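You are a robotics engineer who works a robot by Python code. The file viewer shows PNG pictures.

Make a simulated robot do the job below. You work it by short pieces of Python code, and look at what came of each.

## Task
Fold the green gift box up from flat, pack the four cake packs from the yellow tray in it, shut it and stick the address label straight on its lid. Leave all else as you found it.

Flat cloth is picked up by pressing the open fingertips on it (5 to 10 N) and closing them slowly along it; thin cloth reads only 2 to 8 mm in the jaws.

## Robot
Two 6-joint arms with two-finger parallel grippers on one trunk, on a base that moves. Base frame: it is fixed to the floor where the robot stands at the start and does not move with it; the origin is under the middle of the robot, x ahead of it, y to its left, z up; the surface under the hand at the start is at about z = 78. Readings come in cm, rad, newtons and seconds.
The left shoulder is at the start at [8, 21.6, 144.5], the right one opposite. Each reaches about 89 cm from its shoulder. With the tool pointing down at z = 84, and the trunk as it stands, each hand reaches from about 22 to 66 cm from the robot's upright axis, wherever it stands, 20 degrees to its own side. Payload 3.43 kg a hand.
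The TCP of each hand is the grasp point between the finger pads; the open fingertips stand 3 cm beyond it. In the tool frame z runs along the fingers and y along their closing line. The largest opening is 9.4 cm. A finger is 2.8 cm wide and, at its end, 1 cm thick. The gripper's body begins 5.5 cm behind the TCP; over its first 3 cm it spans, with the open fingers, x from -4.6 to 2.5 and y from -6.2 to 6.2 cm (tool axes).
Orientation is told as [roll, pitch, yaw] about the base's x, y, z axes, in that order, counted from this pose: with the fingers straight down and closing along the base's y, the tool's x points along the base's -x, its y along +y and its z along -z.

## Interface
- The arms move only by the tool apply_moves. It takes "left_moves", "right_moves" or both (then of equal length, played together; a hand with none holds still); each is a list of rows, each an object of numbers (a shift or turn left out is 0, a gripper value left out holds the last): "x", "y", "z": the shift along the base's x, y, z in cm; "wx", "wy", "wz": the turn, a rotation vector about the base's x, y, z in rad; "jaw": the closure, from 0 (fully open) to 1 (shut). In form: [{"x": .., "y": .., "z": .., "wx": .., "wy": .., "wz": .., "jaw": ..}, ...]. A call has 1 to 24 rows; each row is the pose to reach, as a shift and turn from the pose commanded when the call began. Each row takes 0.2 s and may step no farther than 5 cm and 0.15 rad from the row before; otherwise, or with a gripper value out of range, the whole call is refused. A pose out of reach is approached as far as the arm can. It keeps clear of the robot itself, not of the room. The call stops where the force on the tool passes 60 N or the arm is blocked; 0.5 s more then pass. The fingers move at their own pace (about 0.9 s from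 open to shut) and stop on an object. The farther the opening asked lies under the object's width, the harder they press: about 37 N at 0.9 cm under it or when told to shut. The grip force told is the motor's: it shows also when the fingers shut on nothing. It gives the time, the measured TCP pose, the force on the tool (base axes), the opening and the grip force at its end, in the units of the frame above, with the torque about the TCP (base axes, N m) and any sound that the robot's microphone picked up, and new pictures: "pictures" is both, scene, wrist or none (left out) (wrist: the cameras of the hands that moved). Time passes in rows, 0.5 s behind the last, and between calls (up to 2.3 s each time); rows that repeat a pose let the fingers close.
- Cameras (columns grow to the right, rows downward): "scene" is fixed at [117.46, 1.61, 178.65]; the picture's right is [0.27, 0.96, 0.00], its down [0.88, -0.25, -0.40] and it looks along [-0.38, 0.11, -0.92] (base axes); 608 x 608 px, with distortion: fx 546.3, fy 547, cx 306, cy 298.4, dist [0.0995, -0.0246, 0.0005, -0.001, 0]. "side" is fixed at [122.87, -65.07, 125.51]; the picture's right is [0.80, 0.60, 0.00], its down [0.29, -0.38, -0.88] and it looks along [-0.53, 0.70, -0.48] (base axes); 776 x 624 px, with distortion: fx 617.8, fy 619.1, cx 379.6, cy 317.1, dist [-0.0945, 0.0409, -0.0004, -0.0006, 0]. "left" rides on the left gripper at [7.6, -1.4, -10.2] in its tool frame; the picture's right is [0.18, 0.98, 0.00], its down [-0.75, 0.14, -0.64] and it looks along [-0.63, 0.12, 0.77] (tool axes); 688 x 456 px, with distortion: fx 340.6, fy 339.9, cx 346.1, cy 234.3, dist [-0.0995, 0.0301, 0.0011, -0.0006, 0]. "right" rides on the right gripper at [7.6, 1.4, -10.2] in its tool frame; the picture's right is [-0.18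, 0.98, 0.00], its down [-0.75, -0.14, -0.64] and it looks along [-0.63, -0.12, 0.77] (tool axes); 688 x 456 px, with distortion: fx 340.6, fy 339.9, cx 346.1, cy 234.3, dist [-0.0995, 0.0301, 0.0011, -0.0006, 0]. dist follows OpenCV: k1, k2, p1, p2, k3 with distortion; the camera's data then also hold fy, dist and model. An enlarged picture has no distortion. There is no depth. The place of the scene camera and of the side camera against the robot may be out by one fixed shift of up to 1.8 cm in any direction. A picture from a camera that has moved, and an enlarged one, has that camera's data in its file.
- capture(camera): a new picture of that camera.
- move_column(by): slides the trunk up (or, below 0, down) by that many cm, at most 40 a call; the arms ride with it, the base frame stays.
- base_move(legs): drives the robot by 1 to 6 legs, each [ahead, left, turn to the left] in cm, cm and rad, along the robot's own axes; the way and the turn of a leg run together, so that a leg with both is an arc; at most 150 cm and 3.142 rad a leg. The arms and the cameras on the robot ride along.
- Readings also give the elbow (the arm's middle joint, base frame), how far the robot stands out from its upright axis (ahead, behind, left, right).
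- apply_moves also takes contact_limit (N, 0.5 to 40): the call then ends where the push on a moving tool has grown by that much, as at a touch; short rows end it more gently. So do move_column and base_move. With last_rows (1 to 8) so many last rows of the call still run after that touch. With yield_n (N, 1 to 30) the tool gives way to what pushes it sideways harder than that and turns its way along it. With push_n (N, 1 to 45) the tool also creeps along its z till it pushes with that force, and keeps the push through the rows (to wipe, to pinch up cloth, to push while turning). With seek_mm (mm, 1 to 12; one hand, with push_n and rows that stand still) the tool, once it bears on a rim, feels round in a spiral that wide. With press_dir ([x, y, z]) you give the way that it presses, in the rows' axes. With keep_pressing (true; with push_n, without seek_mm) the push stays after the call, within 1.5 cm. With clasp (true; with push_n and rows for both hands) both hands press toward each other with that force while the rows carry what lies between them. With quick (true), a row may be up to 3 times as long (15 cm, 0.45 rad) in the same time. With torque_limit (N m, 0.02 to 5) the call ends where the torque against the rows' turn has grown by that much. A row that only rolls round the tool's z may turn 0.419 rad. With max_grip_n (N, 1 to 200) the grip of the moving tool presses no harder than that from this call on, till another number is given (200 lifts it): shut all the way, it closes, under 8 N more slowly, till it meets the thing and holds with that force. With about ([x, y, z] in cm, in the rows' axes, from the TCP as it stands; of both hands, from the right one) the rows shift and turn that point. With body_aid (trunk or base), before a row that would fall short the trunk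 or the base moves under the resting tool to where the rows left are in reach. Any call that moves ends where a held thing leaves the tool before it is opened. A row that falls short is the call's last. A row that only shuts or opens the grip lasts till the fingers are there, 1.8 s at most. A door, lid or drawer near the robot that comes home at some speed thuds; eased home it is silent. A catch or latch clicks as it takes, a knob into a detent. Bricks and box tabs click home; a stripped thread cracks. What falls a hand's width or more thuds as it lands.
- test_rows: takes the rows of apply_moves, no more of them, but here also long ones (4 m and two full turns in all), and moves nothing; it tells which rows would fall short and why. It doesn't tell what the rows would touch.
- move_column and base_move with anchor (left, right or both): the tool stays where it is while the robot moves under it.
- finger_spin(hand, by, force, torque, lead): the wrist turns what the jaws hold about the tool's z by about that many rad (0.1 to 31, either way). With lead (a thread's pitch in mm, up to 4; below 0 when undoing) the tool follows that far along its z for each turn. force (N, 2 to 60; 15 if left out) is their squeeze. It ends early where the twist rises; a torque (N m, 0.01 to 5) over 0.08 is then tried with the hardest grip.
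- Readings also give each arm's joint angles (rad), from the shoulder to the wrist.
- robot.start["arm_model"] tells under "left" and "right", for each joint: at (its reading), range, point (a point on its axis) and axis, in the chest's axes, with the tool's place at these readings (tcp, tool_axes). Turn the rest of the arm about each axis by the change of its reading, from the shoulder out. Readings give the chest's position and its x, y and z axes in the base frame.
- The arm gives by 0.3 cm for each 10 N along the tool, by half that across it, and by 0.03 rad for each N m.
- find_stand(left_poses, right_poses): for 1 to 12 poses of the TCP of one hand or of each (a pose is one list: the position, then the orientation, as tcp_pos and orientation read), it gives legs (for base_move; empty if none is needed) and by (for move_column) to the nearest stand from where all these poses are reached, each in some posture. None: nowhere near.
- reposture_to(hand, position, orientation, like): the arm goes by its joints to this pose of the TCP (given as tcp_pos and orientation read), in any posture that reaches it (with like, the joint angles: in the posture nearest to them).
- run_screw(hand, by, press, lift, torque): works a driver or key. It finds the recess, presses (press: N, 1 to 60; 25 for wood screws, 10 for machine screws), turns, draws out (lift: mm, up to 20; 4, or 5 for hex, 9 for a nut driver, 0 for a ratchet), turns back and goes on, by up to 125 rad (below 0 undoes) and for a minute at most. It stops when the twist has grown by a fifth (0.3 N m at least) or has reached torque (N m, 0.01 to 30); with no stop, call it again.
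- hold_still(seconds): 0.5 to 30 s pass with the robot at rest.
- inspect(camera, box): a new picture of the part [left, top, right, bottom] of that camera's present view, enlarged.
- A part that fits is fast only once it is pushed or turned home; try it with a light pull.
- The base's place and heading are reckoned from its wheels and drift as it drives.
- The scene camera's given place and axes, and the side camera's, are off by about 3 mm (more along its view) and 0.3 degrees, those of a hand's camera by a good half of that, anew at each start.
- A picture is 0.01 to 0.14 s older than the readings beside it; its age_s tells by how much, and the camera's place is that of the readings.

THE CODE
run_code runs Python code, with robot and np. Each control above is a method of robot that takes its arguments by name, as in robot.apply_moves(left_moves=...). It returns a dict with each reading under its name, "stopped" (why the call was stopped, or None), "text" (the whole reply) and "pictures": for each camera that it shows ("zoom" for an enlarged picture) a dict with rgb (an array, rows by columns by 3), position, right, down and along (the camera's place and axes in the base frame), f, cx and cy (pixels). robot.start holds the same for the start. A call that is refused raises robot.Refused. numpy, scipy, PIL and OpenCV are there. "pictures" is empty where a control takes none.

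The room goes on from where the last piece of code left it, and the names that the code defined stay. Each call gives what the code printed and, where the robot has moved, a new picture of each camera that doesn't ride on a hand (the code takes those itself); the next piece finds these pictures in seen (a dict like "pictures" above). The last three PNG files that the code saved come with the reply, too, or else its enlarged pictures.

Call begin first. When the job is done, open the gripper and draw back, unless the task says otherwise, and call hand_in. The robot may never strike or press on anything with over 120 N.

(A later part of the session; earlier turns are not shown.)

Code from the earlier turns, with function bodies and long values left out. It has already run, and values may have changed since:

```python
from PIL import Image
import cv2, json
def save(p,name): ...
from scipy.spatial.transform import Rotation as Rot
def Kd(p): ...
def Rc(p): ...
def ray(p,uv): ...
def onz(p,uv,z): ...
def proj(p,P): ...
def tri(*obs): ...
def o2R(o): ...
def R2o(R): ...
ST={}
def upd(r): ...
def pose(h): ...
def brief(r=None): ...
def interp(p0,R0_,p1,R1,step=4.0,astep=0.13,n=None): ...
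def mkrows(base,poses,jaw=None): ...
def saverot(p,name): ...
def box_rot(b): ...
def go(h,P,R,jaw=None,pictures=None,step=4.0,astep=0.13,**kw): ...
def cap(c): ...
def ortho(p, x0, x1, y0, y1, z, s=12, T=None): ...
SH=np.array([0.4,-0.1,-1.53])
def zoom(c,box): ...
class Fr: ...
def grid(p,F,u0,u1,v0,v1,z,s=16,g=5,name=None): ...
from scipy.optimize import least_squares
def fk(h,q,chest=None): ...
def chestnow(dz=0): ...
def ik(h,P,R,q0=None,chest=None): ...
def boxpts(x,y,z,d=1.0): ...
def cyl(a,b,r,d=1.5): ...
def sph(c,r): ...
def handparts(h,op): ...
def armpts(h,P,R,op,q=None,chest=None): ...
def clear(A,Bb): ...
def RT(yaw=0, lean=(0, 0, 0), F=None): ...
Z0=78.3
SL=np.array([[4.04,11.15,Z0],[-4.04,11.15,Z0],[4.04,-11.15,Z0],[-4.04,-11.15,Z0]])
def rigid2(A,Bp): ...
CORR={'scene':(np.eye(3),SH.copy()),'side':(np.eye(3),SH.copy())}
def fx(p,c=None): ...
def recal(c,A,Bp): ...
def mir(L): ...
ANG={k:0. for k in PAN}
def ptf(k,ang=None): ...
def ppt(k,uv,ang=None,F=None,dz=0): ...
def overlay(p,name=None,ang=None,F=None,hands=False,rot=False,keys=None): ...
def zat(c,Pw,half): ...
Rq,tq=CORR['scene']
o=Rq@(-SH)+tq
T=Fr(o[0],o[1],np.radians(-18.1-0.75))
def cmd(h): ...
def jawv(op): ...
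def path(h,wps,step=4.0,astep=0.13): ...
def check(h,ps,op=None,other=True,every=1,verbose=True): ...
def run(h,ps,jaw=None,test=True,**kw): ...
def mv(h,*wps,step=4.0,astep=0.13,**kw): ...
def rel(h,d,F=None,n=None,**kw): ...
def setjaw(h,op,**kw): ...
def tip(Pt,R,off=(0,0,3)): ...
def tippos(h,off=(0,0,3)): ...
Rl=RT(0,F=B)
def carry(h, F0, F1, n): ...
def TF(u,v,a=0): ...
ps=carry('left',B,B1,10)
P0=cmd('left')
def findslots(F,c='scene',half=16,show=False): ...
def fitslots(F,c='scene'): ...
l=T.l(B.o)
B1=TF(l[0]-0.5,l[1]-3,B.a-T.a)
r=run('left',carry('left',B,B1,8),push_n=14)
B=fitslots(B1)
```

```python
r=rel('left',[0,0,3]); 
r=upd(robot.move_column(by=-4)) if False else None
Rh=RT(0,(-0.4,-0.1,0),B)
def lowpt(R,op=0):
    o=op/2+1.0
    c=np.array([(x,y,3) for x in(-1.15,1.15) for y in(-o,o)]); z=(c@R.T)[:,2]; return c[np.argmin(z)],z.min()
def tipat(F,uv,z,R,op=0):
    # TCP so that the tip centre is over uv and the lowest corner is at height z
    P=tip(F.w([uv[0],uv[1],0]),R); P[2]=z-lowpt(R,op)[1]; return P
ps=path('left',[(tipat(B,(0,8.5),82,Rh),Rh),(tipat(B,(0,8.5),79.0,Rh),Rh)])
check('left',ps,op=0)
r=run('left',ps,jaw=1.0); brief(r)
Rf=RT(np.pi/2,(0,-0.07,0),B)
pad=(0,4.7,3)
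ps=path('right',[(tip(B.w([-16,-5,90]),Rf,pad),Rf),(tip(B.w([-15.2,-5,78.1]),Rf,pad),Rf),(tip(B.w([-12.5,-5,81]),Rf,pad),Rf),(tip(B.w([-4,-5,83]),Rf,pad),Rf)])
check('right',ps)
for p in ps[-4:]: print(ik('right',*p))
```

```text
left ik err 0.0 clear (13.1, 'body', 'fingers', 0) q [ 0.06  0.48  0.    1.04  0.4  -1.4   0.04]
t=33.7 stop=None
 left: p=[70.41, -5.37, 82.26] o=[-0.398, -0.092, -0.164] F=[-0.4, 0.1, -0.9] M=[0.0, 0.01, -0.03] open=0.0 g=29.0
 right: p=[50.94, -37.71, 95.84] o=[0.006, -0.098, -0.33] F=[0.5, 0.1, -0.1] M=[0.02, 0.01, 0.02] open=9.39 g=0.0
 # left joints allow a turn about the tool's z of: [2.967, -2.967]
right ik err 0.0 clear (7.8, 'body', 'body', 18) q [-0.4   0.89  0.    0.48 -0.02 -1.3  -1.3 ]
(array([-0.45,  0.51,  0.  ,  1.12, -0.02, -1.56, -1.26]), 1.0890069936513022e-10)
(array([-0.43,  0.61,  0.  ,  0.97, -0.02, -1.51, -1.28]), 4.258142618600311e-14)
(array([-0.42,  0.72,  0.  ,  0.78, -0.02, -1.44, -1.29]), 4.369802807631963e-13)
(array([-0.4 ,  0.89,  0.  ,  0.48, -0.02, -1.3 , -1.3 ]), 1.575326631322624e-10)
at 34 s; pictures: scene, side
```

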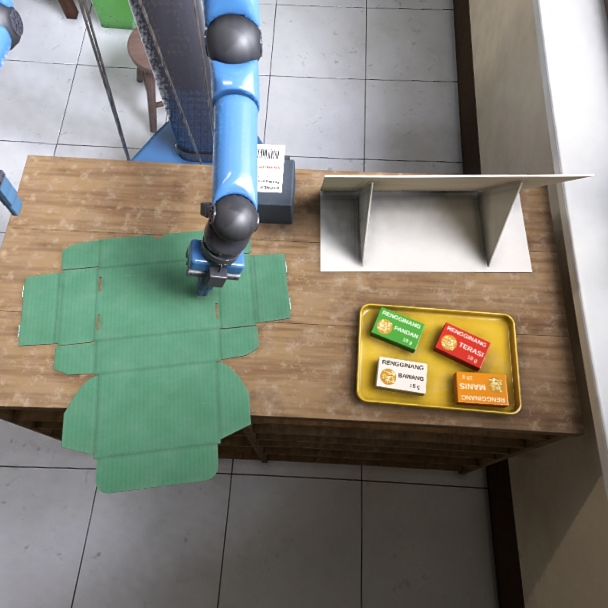

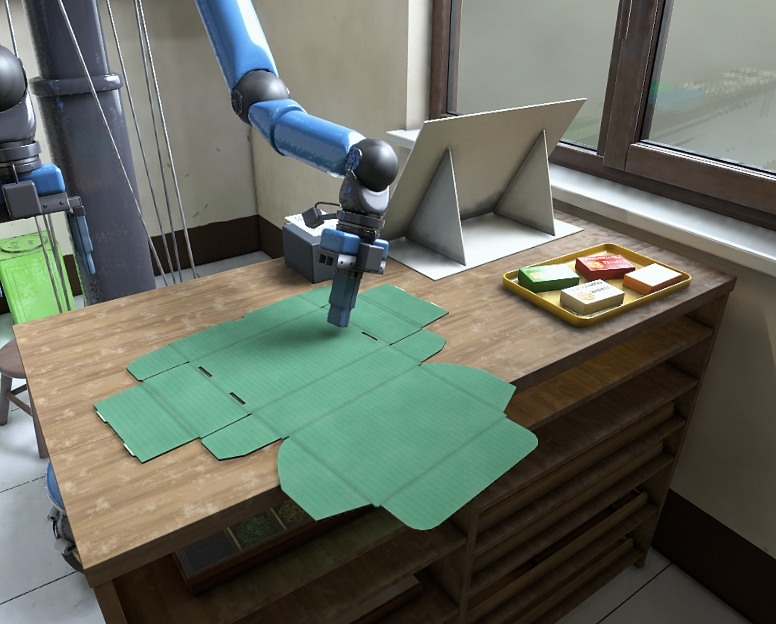

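```python
def pair(Lp,Lop,Rp,Rop,dz=0,ql=None,qr=None):
    ch=chestnow(dz)
    ql,el=ik('left',*Lp,ql,ch); qr,er=ik('right',*Rp,qr,ch)
    A=armpts('left',*Lp,Lop,ql,ch); Bb=armpts('right',*Rp,Rop,qr,ch)
    lo=lambda D:{k:round(float(v[:,2].min()),1) for k,v in D.items() if k in('body','cam','wrist','fore')}
    return f"err {el:.2f} {er:.2f} clear {clear(A,Bb)} ql {ql} qr {qr} lowL {lo(A)}"
pad=lambda op:(0,op/2,3)
for yaw in(0,np.pi/2,np.pi/4):
  for lean in(0.6,0.8):
    Rh=RT(yaw,(-lean,0,0),B); Lp=(tipat(B,(2,-8.5),78.3,Rh),Rh)
    for u,z in((-14.2,78.1),(-11.5,81.5)):
        print(round(yaw,2),lean,u,pair(Lp,0,(tip(B.w([u,-9,z]),Rf,pad(3)),Rf),3,dz=-7,qr=[-.4,.6,0,1,0,-1.5,-1.28]))
```

```text
0 0.6 -14.2 err 0.00 0.00 clear (1.2, 'cam', 'body') ql [-0.16  0.74  0.    0.73  0.59 -1.32  0.19] qr [-0.4   0.33  0.    1.51 -0.02 -1.78 -1.32] lowL {'body': 82.9, 'cam': 88.0, 'wrist': 89.0, 'fore': 93.9}
0 0.6 -11.5 err 0.00 0.00 clear (1.1, 'cam', 'body') ql [-0.16  0.74  0.    0.73  0.59 -1.32  0.19] qr [-0.38  0.43  0.    1.48 -0.02 -1.84 -1.33] lowL {'body': 82.9, 'cam': 88.0, 'wrist': 89.0, 'fore': 93.9}
0 0.8 -14.2 err 0.00 0.00 clear (3.4, 'cam', 'body') ql [-0.1   0.73  0.    0.66  0.82 -1.27  0.03] qr [-0.4   0.33  0.    1.51 -0.02 -1.78 -1.32] lowL {'body': 81.1, 'cam': 86.6, 'wrist': 86.6, 'fore': 91.1}
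0 0.8 -11.5 err 0.00 0.00 clear (2.8, 'cam', 'body') ql [-0.1   0.73  0.    0.66  0.82 -1.27  0.03] qr [-0.38  0.43  0.    1.48 -0.02 -1.84 -1.33] lowL {'body': 81.1, 'cam': 86.6, 'wrist': 86.6, 'fore': 91.1}
1.57 0.6 -14.2 err 0.00 0.00 clear (4.8, 'body', 'body') ql [-0.16  0.73  0.    0.74  0.59 -1.32  1.76] qr [-0.4   0.33  0.    1.51 -0.02 -1.78 -1.32] lowL {'body': 84.4, 'cam': 91.3, 'wrist': 89.1, 'fore': 94.0}
1.57 0.6 -11.5 err 0.00 0.00 clear (2.8, 'body', 'body') ql [-0.16  0.73  0.    0.74  0.59 -1.32  1.76] qr [-0.38  0.43  0.    1.48 -0.02 -1.84 -1.33] lowL {'body': 84.4, 'cam': 91.3, 'wrist': 89.1, 'fore': 94.0}
1.57 0.8 -14.2 err 0.00 0.00 clear (5.3, 'body', 'body') ql [-0.1   0.72  0.    0.67  0.82 -1.28  1.6 ] qr [-0.4   0.33  0.    1.51 -0.02 -1.78 -1.32] lowL {'body': 82.6, 'cam': 90.7, 'wrist': 86.7, 'fore': 91.2}
1.57 0.8 -11.5 err 0.00 0.00 clear (4.6, 'body', 'body') ql [-0.1   0.72  0.    0.67  0.82 -1.28  1.6 ] qr [-0.38  0.43  0.    1.48 -0.02 -1.84 -1.33] lowL {'body': 82.6, 'cam': 90.7, 'wrist': 86.7, 'fore': 91.2}
0.79 0.6 -14.2 err 0.00 0.00 clear (2.9, 'cam', 'body') ql [-0.16  0.73  0.    0.75  0.59 -1.33  0.98] qr [-0.4   0.33  0.    1.51 -0.02 -1.78 -1.32] lowL {'body': 83.1, 'cam': 90.4, 'wrist': 89.3, 'fore': 94.2}
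0.79 0.6 -11.5 err 0.00 0.00 clear (0.2, 'cam', 'body') ql [-0.16  0.73  0.    0.75  0.59 -1.33  0.98] qr [-0.38  0.43  0.    1.48 -0.02 -1.84 -1.33] lowL {'body': 83.1, 'cam': 90.4, 'wrist': 89.3, 'fore': 94.2}
0.79 0.8 -14.2 err 0.00 0.00 clear (3.1, 'cam', 'body') ql [-0.1   0.72  0.    0.68  0.81 -1.28  0.83] qr [-0.4   0.33  0.    1.51 -0.02 -1.78 -1.32] lowL {'body': 81.4, 'cam': 89.6, 'wrist': 87.0, 'fore': 91.5}
0.79 0.8 -11.5 err 0.00 0.00 clear (1.0, 'cam', 'body') ql [-0.1   0.72  0.    0.68  0.81 -1.28  0.83] qr [-0.38  0.43  0.    1.48 -0.02 -1.84 -1.33] lowL {'body': 81.4, 'cam': 89.6, 'wrist': 87.0, 'fore': 91.5}
at 34 s; pictures: none, as the robot has not moved
```

```python
r=rel('left',[0,0,10]); r=upd(robot.move_column(by=-7)); brief(r)
Rh=RT(np.pi/2,(-0.7,0,0),B)
ps=path('left',[(tipat(B,(2,0),85,Rh),Rh),(tipat(B,(2,-8.2),82,Rh),Rh),(tipat(B,(2,-8.2),78.9,Rh),Rh)])
check('left',ps,op=0)
r=run('left',ps); 
r=rel('left',[0,0,-1.2],n=6,contact_limit=4); brief(r); print(tippos('left',lowpt(Rh)[0]))
r=run('left',[cmd('left')]*6,push_n=15,press_dir=[0,0,-1],keep_pressing=True); brief(r)
ps=path('right',[(tip(B.w([-17,-9,85]),Rf,pad(3)),Rf),(tip(B.w([-15.0,-9,78.9]),Rf,pad(3)),Rf)])
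check('right',ps,op=3)
r=run('right',ps,jaw=jawv(3)); brief(r)
overlay(zat('side',B.w([-8,-6,82]),14),'z0.png',hands=True); saverot(cap('right'),'r.png')
```

```text
t=36.2 stop=None
 left: p=[70.33, -5.41, 85.47] o=[-0.398, -0.092, -0.164] F=[-0.3, 0.0, 0.0] M=[0.0, -0.01, 0.01] open=0.0 g=28.6
 right: p=[51.06, -37.71, 88.89] o=[0.007, -0.1, -0.33] F=[0.9, -0.4, 0.0] M=[-0.01, -0.03, 0.0] open=9.39 g=0.0
left ik err 0.0 clear (16.7, 'cam', 'body', 16) q [-0.12  0.72  0.    0.73  0.7  -1.32  1.69]
t=41.5 stop=stopped in row 5 (left hand): the force on the tool changed by as much as was asked; the commanded pose now lies on the row's line, as far along as the tool got
 left: p=[69.98, -21.53, 81.52] o=[-0.005, 0.7, 1.382] F=[0.5, -0.7, 0.7] M=[0.01, 0.01, 0.0] open=0.0 g=28.9
 right: p=[51.05, -37.73, 88.77] o=[0.008, -0.096, -0.329] F=[-0.6, -0.8, 0.5] M=[0.02, 0.01, -0.01] open=9.39 g=0.2
 # left joints allow a turn about the tool's z of: [4.538, -1.222]
 # stopped in row 5 (left hand): the force on the tool changed by as much as was asked; the commanded pose now lies on the row's line, as far along as the tool got
[ 68.81 -22.38  78.48]
t=42.9 stop=None
 left: p=[70.08, -21.52, 81.43] o=[-0.009, 0.709, 1.379] F=[-1.0, 0.9, 14.1] M=[-0.06, 0.05, 0.01] open=0.0 g=29.1
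 right: p=[50.88, -37.53, 89.0] o=[0.008, -0.101, -0.329] F=[0.6, 0.4, -0.6] M=[0.01, 0.0, 0.0] open=9.39 g=0.0
 # left joints allow a turn about the tool's z of: [4.538, -1.222]
right ik err 0.1 clear (6.0, 'body', 'body', 15) q [-0.4   0.32  0.    1.55 -0.02 -1.81 -1.32]
t=47.1 stop=None
 left: p=[70.08, -21.51, 81.43] o=[-0.009, 0.709, 1.379] F=[-2.1, 1.4, 14.8] M=[-0.11, 0.09, -0.01] open=0.0 g=28.5
 right: p=[54.16, -21.69, 81.77] o=[-0.075, 0.002, 1.382] F=[0.3, -0.7, -0.5] M=[0.01, 0.01, -0.03] open=2.98 g=0.0
 # right joints allow a turn about the tool's z of: [4.189, -1.571]
at 47 s; pictures: scene, side, z0.png, r.png
```

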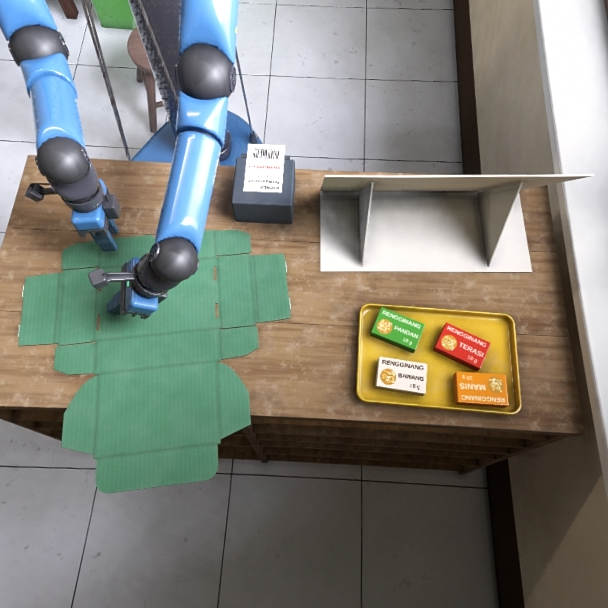

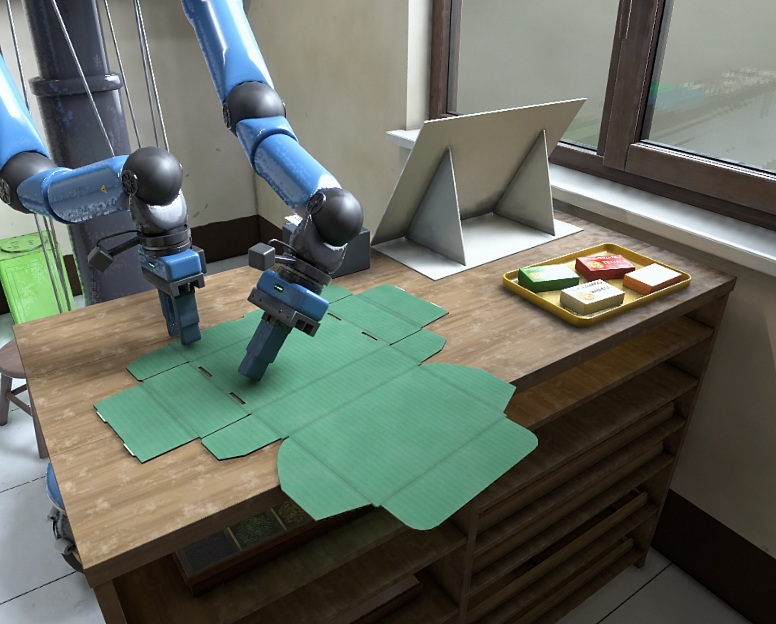

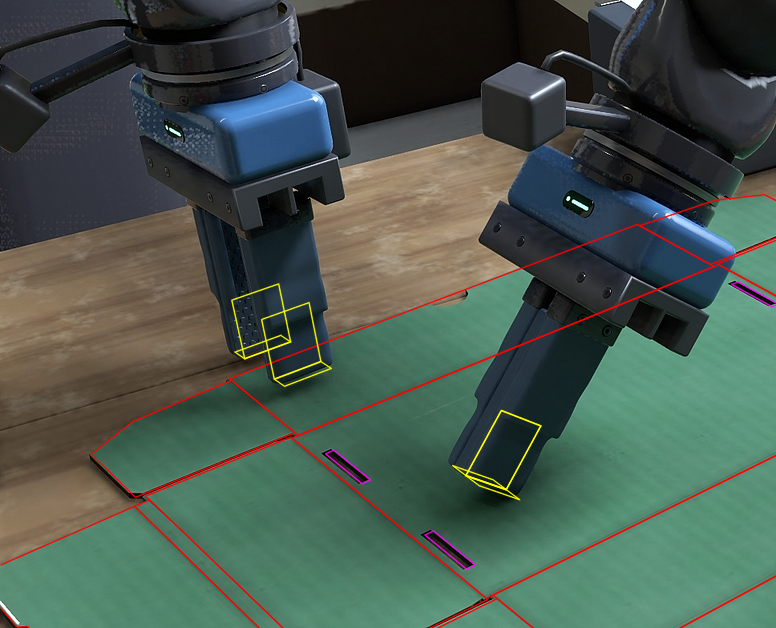

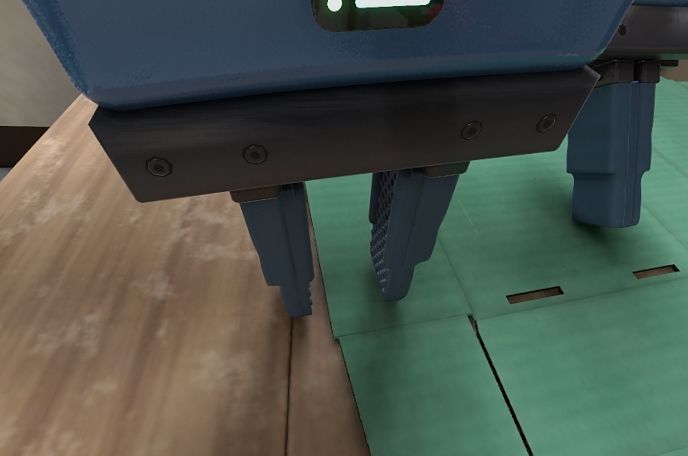

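```python
Rf=RT(np.pi/2,(0,-0.11,0),B)
r=mv('right',(tip(B.w([-15.0,-9,78.7]),Rf,pad(5)),Rf),jaw=jawv(5))
r=rel('right',[0,0,-1.0],n=6,contact_limit=3); brief(r); print(B.l(tippos('right',pad(5))))
overlay(zat('side',B.w([-12,-9,80]),7),'z0.png',hands=True); saverot(cap('right'),'r.png')
```

```text
t=49.8 stop=stopped in row 6 (right hand): the force on the tool changed by as much as was asked; the commanded pose now lies on the row's line, as far along as the tool got
 left: p=[70.08, -21.52, 81.43] o=[-0.009, 0.709, 1.379] F=[-1.6, 1.0, 15.1] M=[-0.12, 0.11, -0.01] open=0.0 g=28.8
 right: p=[54.81, -21.49, 81.35] o=[-0.107, 0.0, 1.392] F=[-0.6, -0.8, 0.7] M=[0.02, 0.02, 0.02] open=4.98 g=0.0
 # right joints allow a turn about the tool's z of: [4.189, -1.571]
 # stopped in row 6 (right hand): the force on the tool changed by as much as was asked; the commanded pose now lies on the row's line, as far along as the tool got
[-15.07  -8.94  78.1 ]
at 50 s; pictures: scene, side, z0.png, r.png
```

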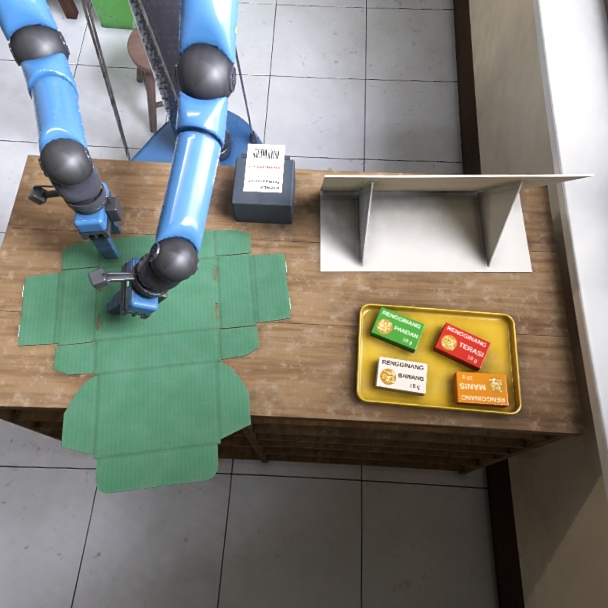

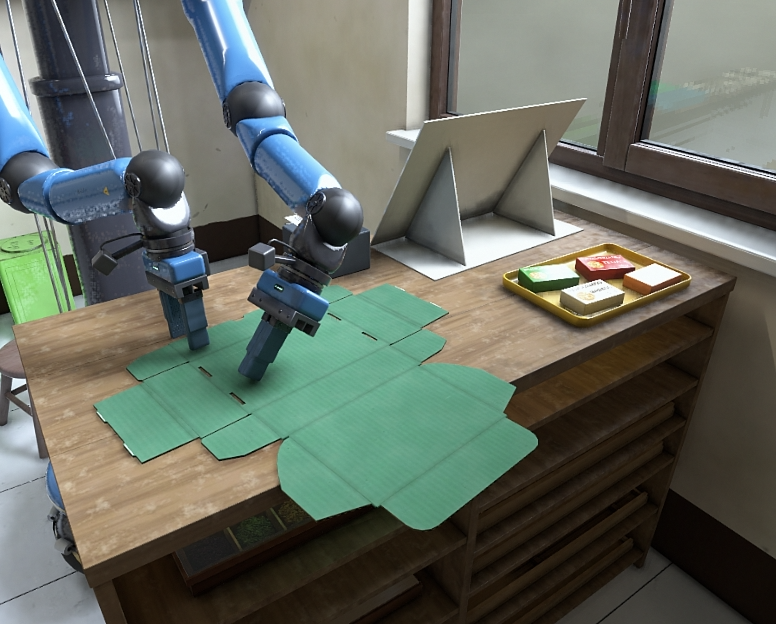

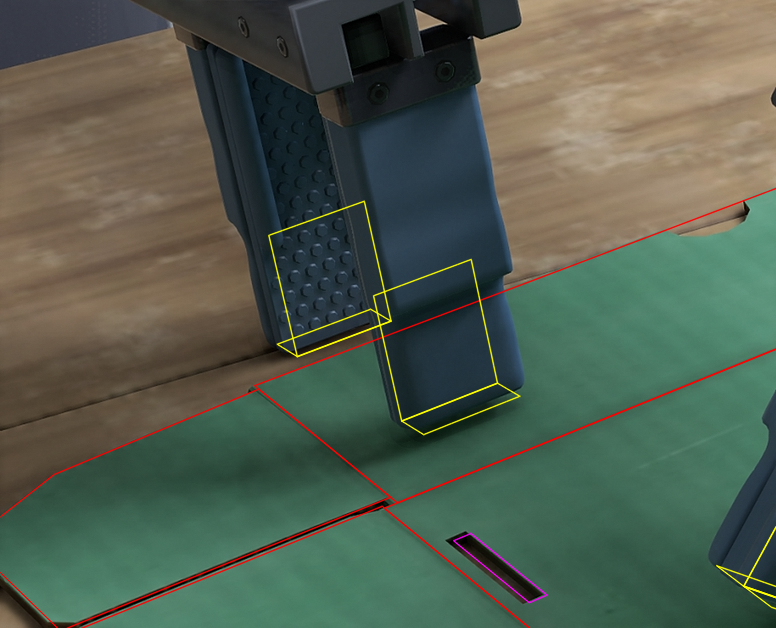

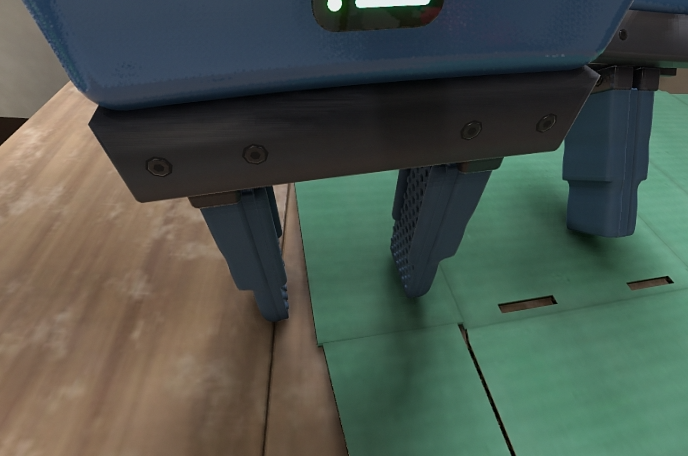

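```python
def fb(h,F=None): return (F or B).R.T@np.array(ST[h+'_contact_force'])
r=rel('right',[1.4,0,0.0],F=B,n=8,contact_limit=4); print(r['stopped'],B.l(tippos('right',pad(5))),fb('right'))
P,R=cmd('right'); U=B.R[:,0]
ps=[(P,R)]*4+[(P+np.array([0,0,z]),R) for z in np.linspace(0.2,1.6,8)]
r=run('right',ps,push_n=6,press_dir=list(U)); brief(r); print(B.l(tippos('right',pad(5))),fb('right'),fb('left'))
overlay(zat('side',B.w([-10,-9,80]),10),'z0.png',hands=True); saverot(cap('right'),'r.png')
```

```text
stopped in row 8 (right hand): the force on the tool changed by as much as was asked; the commanded pose now lies on the row's line, as far along as the tool got [-14.09  -8.83  78.06] [-0.94  0.13 -0.2 ]
t=54.9 stop=None
 left: p=[70.1, -21.52, 81.43] o=[-0.011, 0.709, 1.379] F=[-0.8, 0.9, 15.1] M=[-0.11, 0.08, 0.02] open=0.0 g=28.6
 right: p=[56.71, -21.76, 82.94] o=[-0.106, -0.001, 1.393] F=[-1.1, 0.1, 0.3] M=[0.01, -0.03, 0.01] open=4.97 g=0.1
 # right joints allow a turn about the tool's z of: [4.189, -1.571]
[-13.15  -8.86  79.69] [-1.1 -0.1  0.3] [-0.95  0.74 15.1 ]
at 55 s; pictures: scene, side, z0.png, r.png
```

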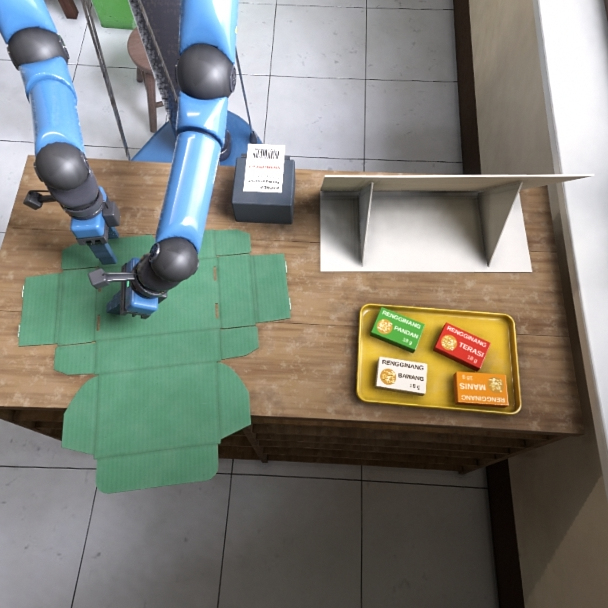

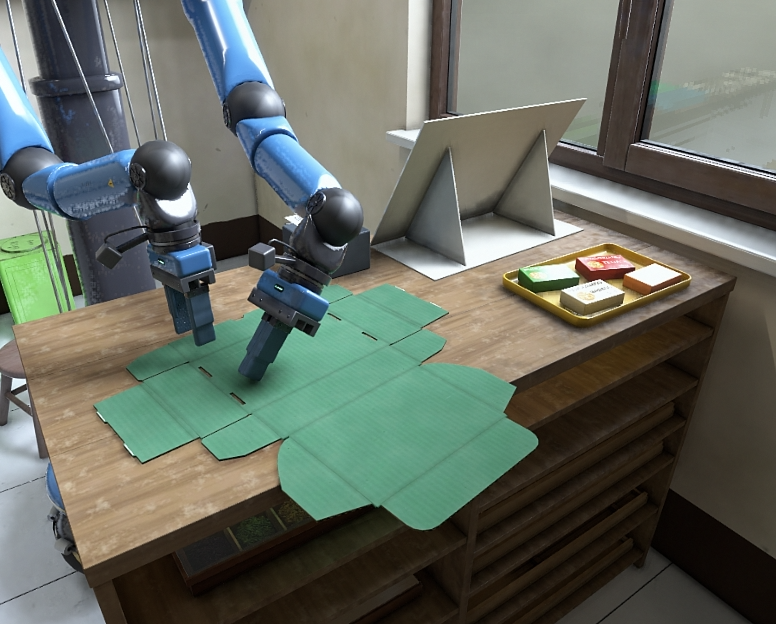

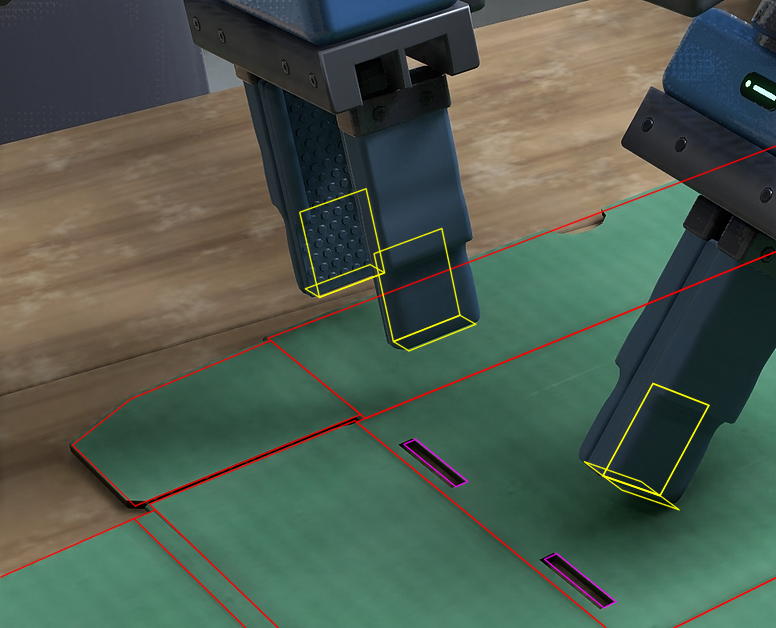

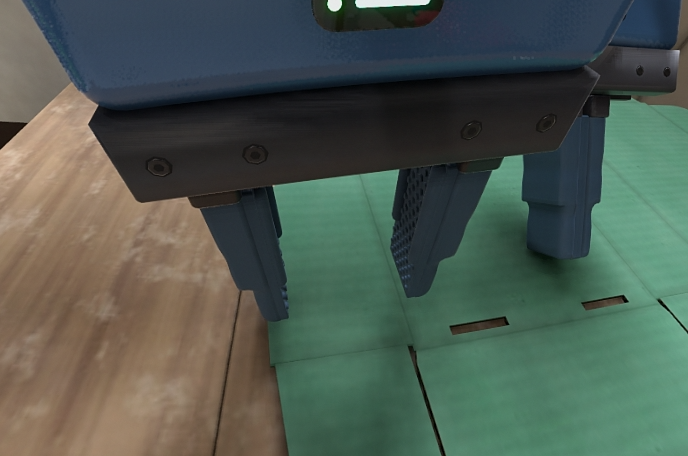

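```python
r=mv('right',(tip(B.w([-14.9,-9,79.6]),Rf,pad(5)),Rf),(tip(B.w([-14.9,-9,78.5]),Rf,pad(5)),Rf))
r=rel('right',[0,0,-0.8],n=6,contact_limit=3); print(B.l(tippos('right',pad(5))))
r=rel('right',[1.2,0,0.0],F=B,n=8,contact_limit=4); print(r['stopped'],B.l(tippos('right',pad(5))),fb('right'))
def step(h,d,F=None,n=1,hold=2,off=None,**kw):
    # plain shift from the commanded pose, then still rows for a mean force
    d=(F or B).R@np.array(d,float)
    rows=[dict(x=d[0]*i/n,y=d[1]*i/n,z=d[2]*i/n) for i in range(1,n+1)]; rows+=[rows[-1]]*hold
    r=upd(robot.apply_moves(**{h+'_moves':rows},**kw))
    print('step',(F or B).l(tippos(h,off or (0,0,3))),'F',fb(h,F),r['stopped'] or '',[l for l in r['text'].split('\n') if 'sound' in l or 'heard' in l] or '')
    return r
for i in range(6):
    r=step('right',[0.06,0,0],off=pad(5))
    if -fb('right')[0]>7: break
print(r['text'])
z=robot.inspect(camera='right',box=[300,80,480,200])['pictures']['zoom']; saverot(z,'z0.png')
```

```text
[-14.86  -9.09  78.05]
stopped in row 8 (right hand): the force on the tool changed by as much as was asked; the commanded pose now lies on the row's line, as far along as the tool got [-14.03  -8.94  78.12] [-0.75 -0.34  0.  ]
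step [-14.01  -8.93  78.13] F [-1.96 -1.48 -0.3 ]  
step [-14.    -9.    78.21] F [-4.44 -0.21 -0.9 ]  
step [-14.01  -9.    78.17] F [-4.64  0.87  0.3 ]  
step [-14.    -9.    78.17] F [-4.37  0.01  0.7 ]  
step [-13.98  -9.    78.17] F [-6.26  0.88  1.6 ]  
step [-13.85  -8.91  78.22] F [-6.1  -0.01 -0.4 ]  
time_s: 63.7
left_tcp_pos: [70.09, -21.58, 81.49]
left_orientation: [-0.018, 0.711, 1.374]
left_contact_force: [0.7, -0.2, 16.0]
left_mean force: [1.05, -0.18, 14.08]
left_still pressing with: 15
left_moment: [-0.14, -0.01, 0.0]
left_opening: 0.0
left_grip_force: 28.8
left_joint angles: [-0.115, 0.735, 0.0, 0.688, 0.714, -1.285, 1.658]
left_elbow: [44.44, 4.57, 105.17]
right_tcp_pos: [56.03, -21.67, 81.46]
right_orientation: [-0.103, 0.002, 1.396]
right_contact_force: [-6.0, 1.1, -0.4]
right_mean force: [-6.77, 1.05, -0.21]
right_moment: [0.04, 0.22, -0.02]
right_opening: 5.07
right_grip_force: 3.1
right_joint angles: [-0.394, 0.358, 0.0, 1.473, -0.028, -1.733, -1.328]
right_elbow: [22.56, -23.59, 97.0]
right joints allow a turn about the tool's z of: [4.189, -1.571]
trunk travel left (down, up): [-62.9, 21.1]
robot x, y, heading: [5.46, -1.77, -0.327]
stands out: [71.8, 40.4, 35.6, 35.5]
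chest position: [5.36, -1.92, 129.65]
chest axes: [[0.9487, -0.316, 0.0022], [0.316, 0.9487, 0.0], [-0.0021, 0.0007, 1.0]]
at 64 s; pictures: scene, side, z0.png
```

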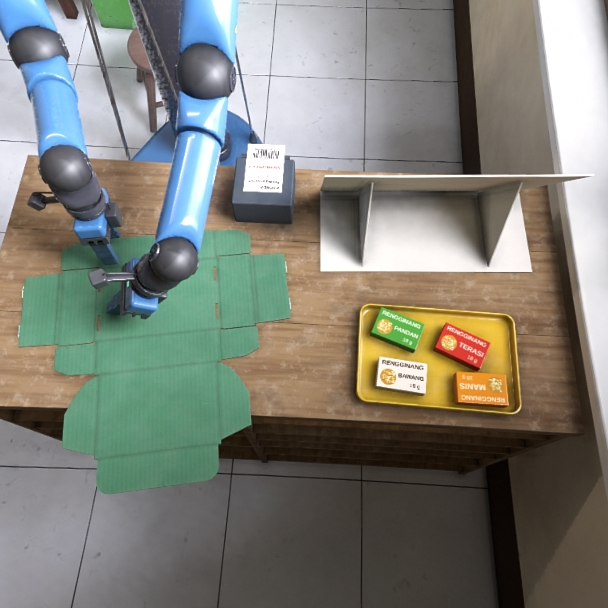

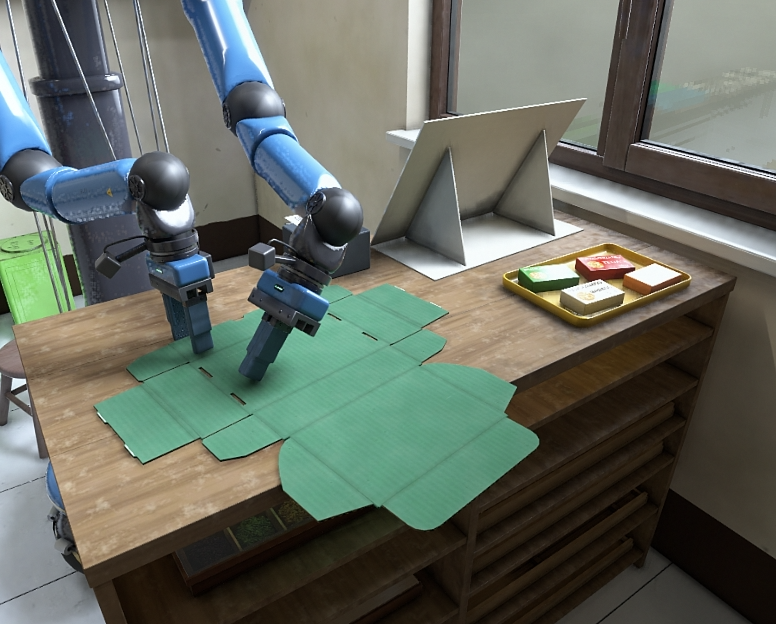

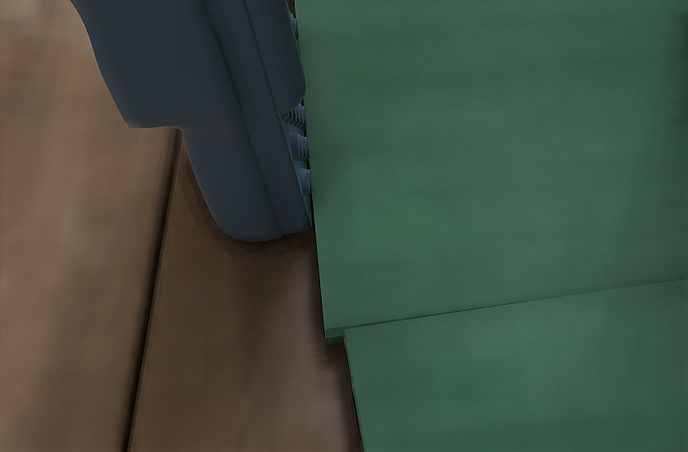

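```python
def upd(r):
    for h in('left','right'): ST.pop(h+'_mean force',None)
    for k,v in r.items():
        if k not in('pictures','text'): ST[k]=v
    for h in('left','right'):
        if h+'_mean force' in r: ST[h+'_contact_force']=r[h+'_mean force']
    return r
r=step('right',[0.05,0,0],off=pad(5))
ims=[]
for i in range(4):
    r=step('right',[0.04+0.01*i,0,0.2],off=pad(5))
    ims.append(np.asarray(robot.inspect(camera='right',box=[300,80,480,200])['pictures']['zoom']['rgb'])[::-2,::-2])
    if -fb('right')[0]<2: break
Image.fromarray(np.concatenate(ims,1).astype(np.uint8)).save('z0.png')
overlay(zat('side',B.w([-10,-9,80]),10),'z1.png',hands=True);
```

```text
step [-13.84  -8.91  78.22] F [-6.47 -0.29  0.08]  
step [-13.96  -8.94  78.07] F [-7.61 -0.97 -0.74]  
step [-13.87  -8.92  78.35] F [-7.87 -1.31 -1.25]  
step [-13.75  -9.    78.69] F [-8.26 -1.45 -1.27]  
step [-13.67  -8.94  78.84] F [-8.68 -1.28 -1.28]
at 67 s; pictures: scene, side, z0.png, z1.png
```

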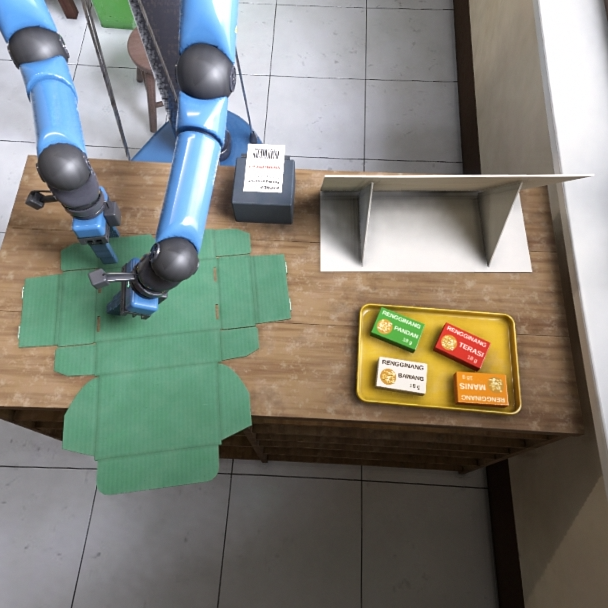

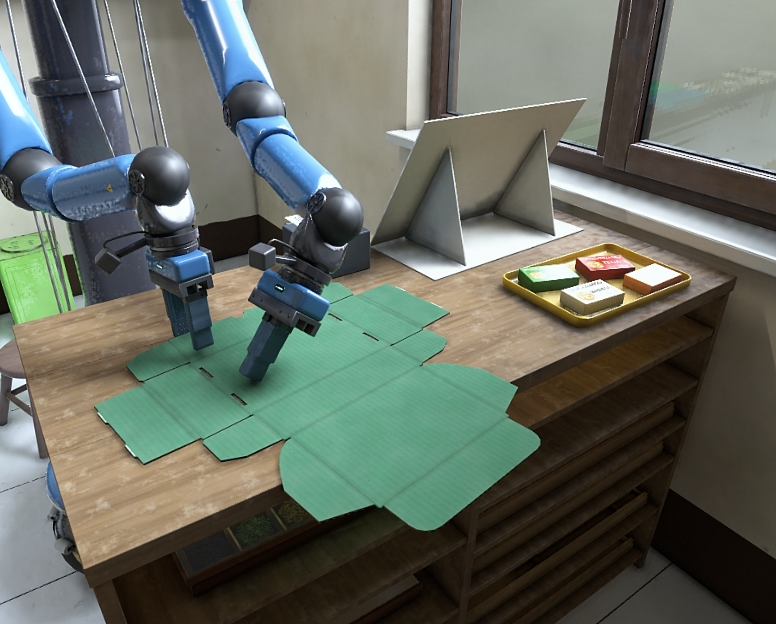

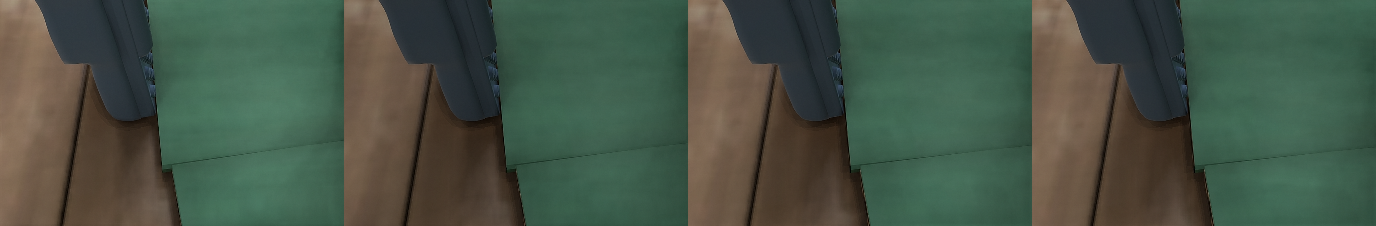

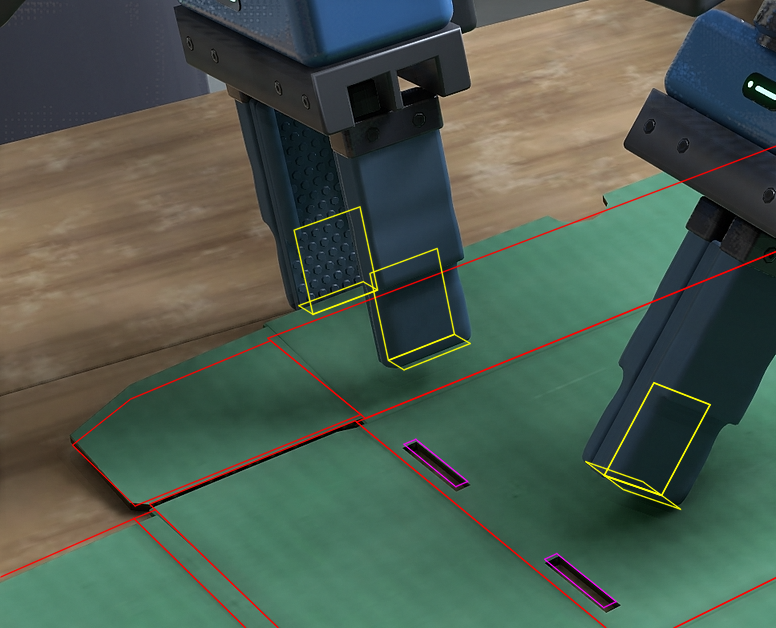

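```python
def arc(h,th0,th1,rad,dirn,off,want=6.5,dth=4,F=None):
    # dirn: horizontal unit vector (box axes) from the free edge toward the crease
    dirn=np.array(dirn,float); th=np.radians(th0); Z=np.array([0,0,1.])
    while th<np.radians(th1)-1e-6:
        t2=min(th+np.radians(dth),np.radians(th1))
        inn=dirn*np.cos(th)-Z*np.sin(th); tan=dirn*np.sin(th)+Z*np.cos(th)
        f=-fb(h,F); fr=f@inn
        d=rad*(dirn*(np.cos(th)-np.cos(t2))+Z*(np.sin(t2)-np.sin(th)))+inn*np.clip(0.02+(want-fr)*0.02,-0.06,0.12)
        print(f'th {np.degrees(th):.0f} radial {fr:.1f} tang {f@tan:.1f}',end=' ')
        if fr<1.0 and th>np.radians(th0)+1e-6: print('lost'); return np.degrees(th)
        step(h,d,F=F,n=2,off=off); th=t2
    return np.degrees(th)
th=arc('right',6.6,45,6.5,[1,0,0],pad(5),want=8)
ANG['front']=th
overlay(zat('side',B.w([-8,-6,80]),14),'z1.png',hands=True); saverot(cap('right'),'r.png')
```

```text
th 7 radial 8.5 tang 2.3 step [-13.58  -8.99  79.33] F [-9.14 -0.83 -1.72]  
th 11 radial 8.7 tang 3.4 step [-13.56  -9.04  79.67] F [-8.58  0.19 -2.02]  
th 15 radial 7.8 tang 4.1 step [-13.29  -9.05  80.05] F [-8.59 -1.38 -2.39]  
th 19 radial 7.4 tang 5.0 step [-12.87  -9.01  80.67] F [-0.    0.23  0.18]  
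th 23 radial 0.1 tang -0.2 lost
at 71 s; pictures: scene, side, z1.png, r.png
```

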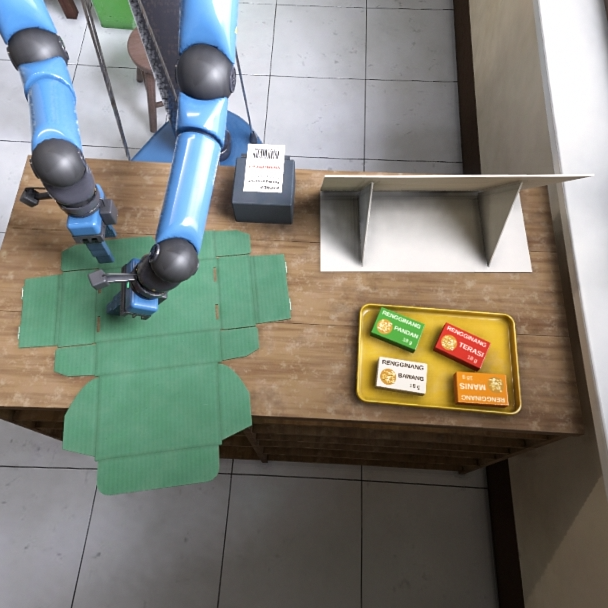

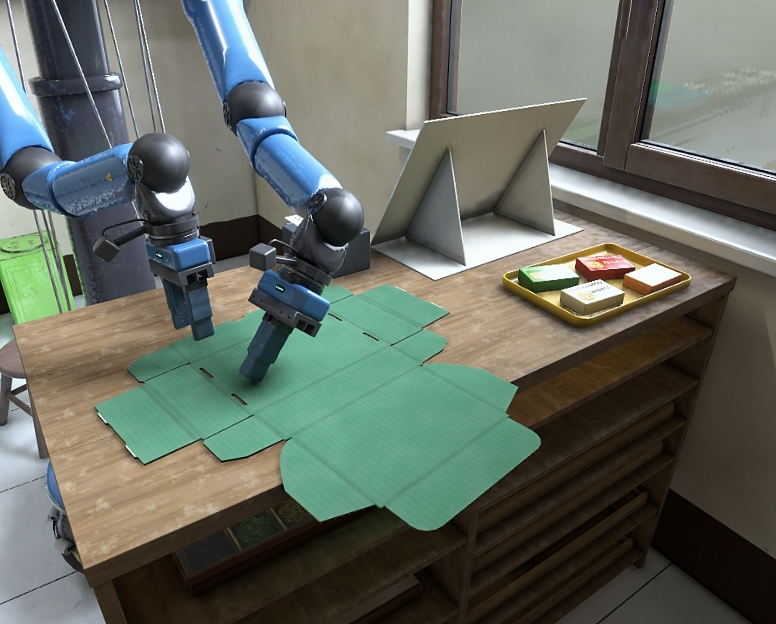

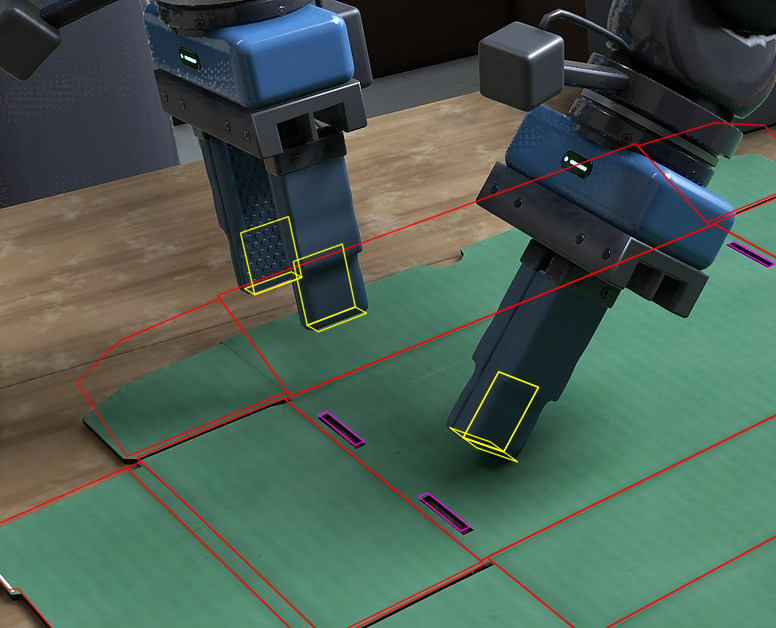

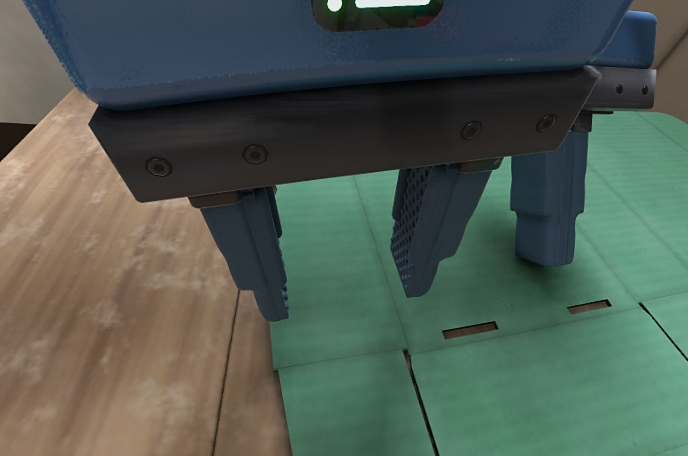

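```python
r=mv('right',(tip(B.w([-15.5,-9,80.6]),Rf,pad(5)),Rf))
def fitpose(obs,keys=(),fitB=True,F=None,ang=None):
    # obs: (picture, panel, flat uv, pixel[, dz])
    F=F or B; ang=dict(ang or ANG)
    def unpack(x):
        a=dict(ang); a.update({k:x[3+i] for i,k in enumerate(keys)})
        return (Fr(F.o[0]+x[0],F.o[1]+x[1],F.a+np.radians(x[2])) if fitB else F),a
    def f(x):
        G,a=unpack(x); out=[]
        for o in obs:
            p=o[0]; X=ppt(o[1],o[2],a,G,o[4] if len(o)>4 else 0)
            out+=list((proj(p,X)[0]-o[3])*np.linalg.norm(X[0]-p['position'])/p['f'])
        return np.r_[out,1e-3*x[:3],1e-4*(x[3:]-[ang[k] for k in keys])]
    s=least_squares(f,[0,0,0]+[ang[k] for k in keys]); G,a=unpack(s.x)
    print('fit res',np.abs(s.fun).max().round(2),'dB',s.x[:3],{k:round(a[k],1) for k in keys}); return G,a
ANG['front']=0
B=fitslots(B)
za=zat('side',B.w([-11,-9,79]),9); overlay(za,'z0.png')
zb=zat('side',B.w([-11,12,79]),9); overlay(zb,'z1.png');
```

```text
slots 3 res 0.04 T [70.09  7.37] ang 8.82
at 72 s; pictures: scene, side, z0.png, z1.png
```

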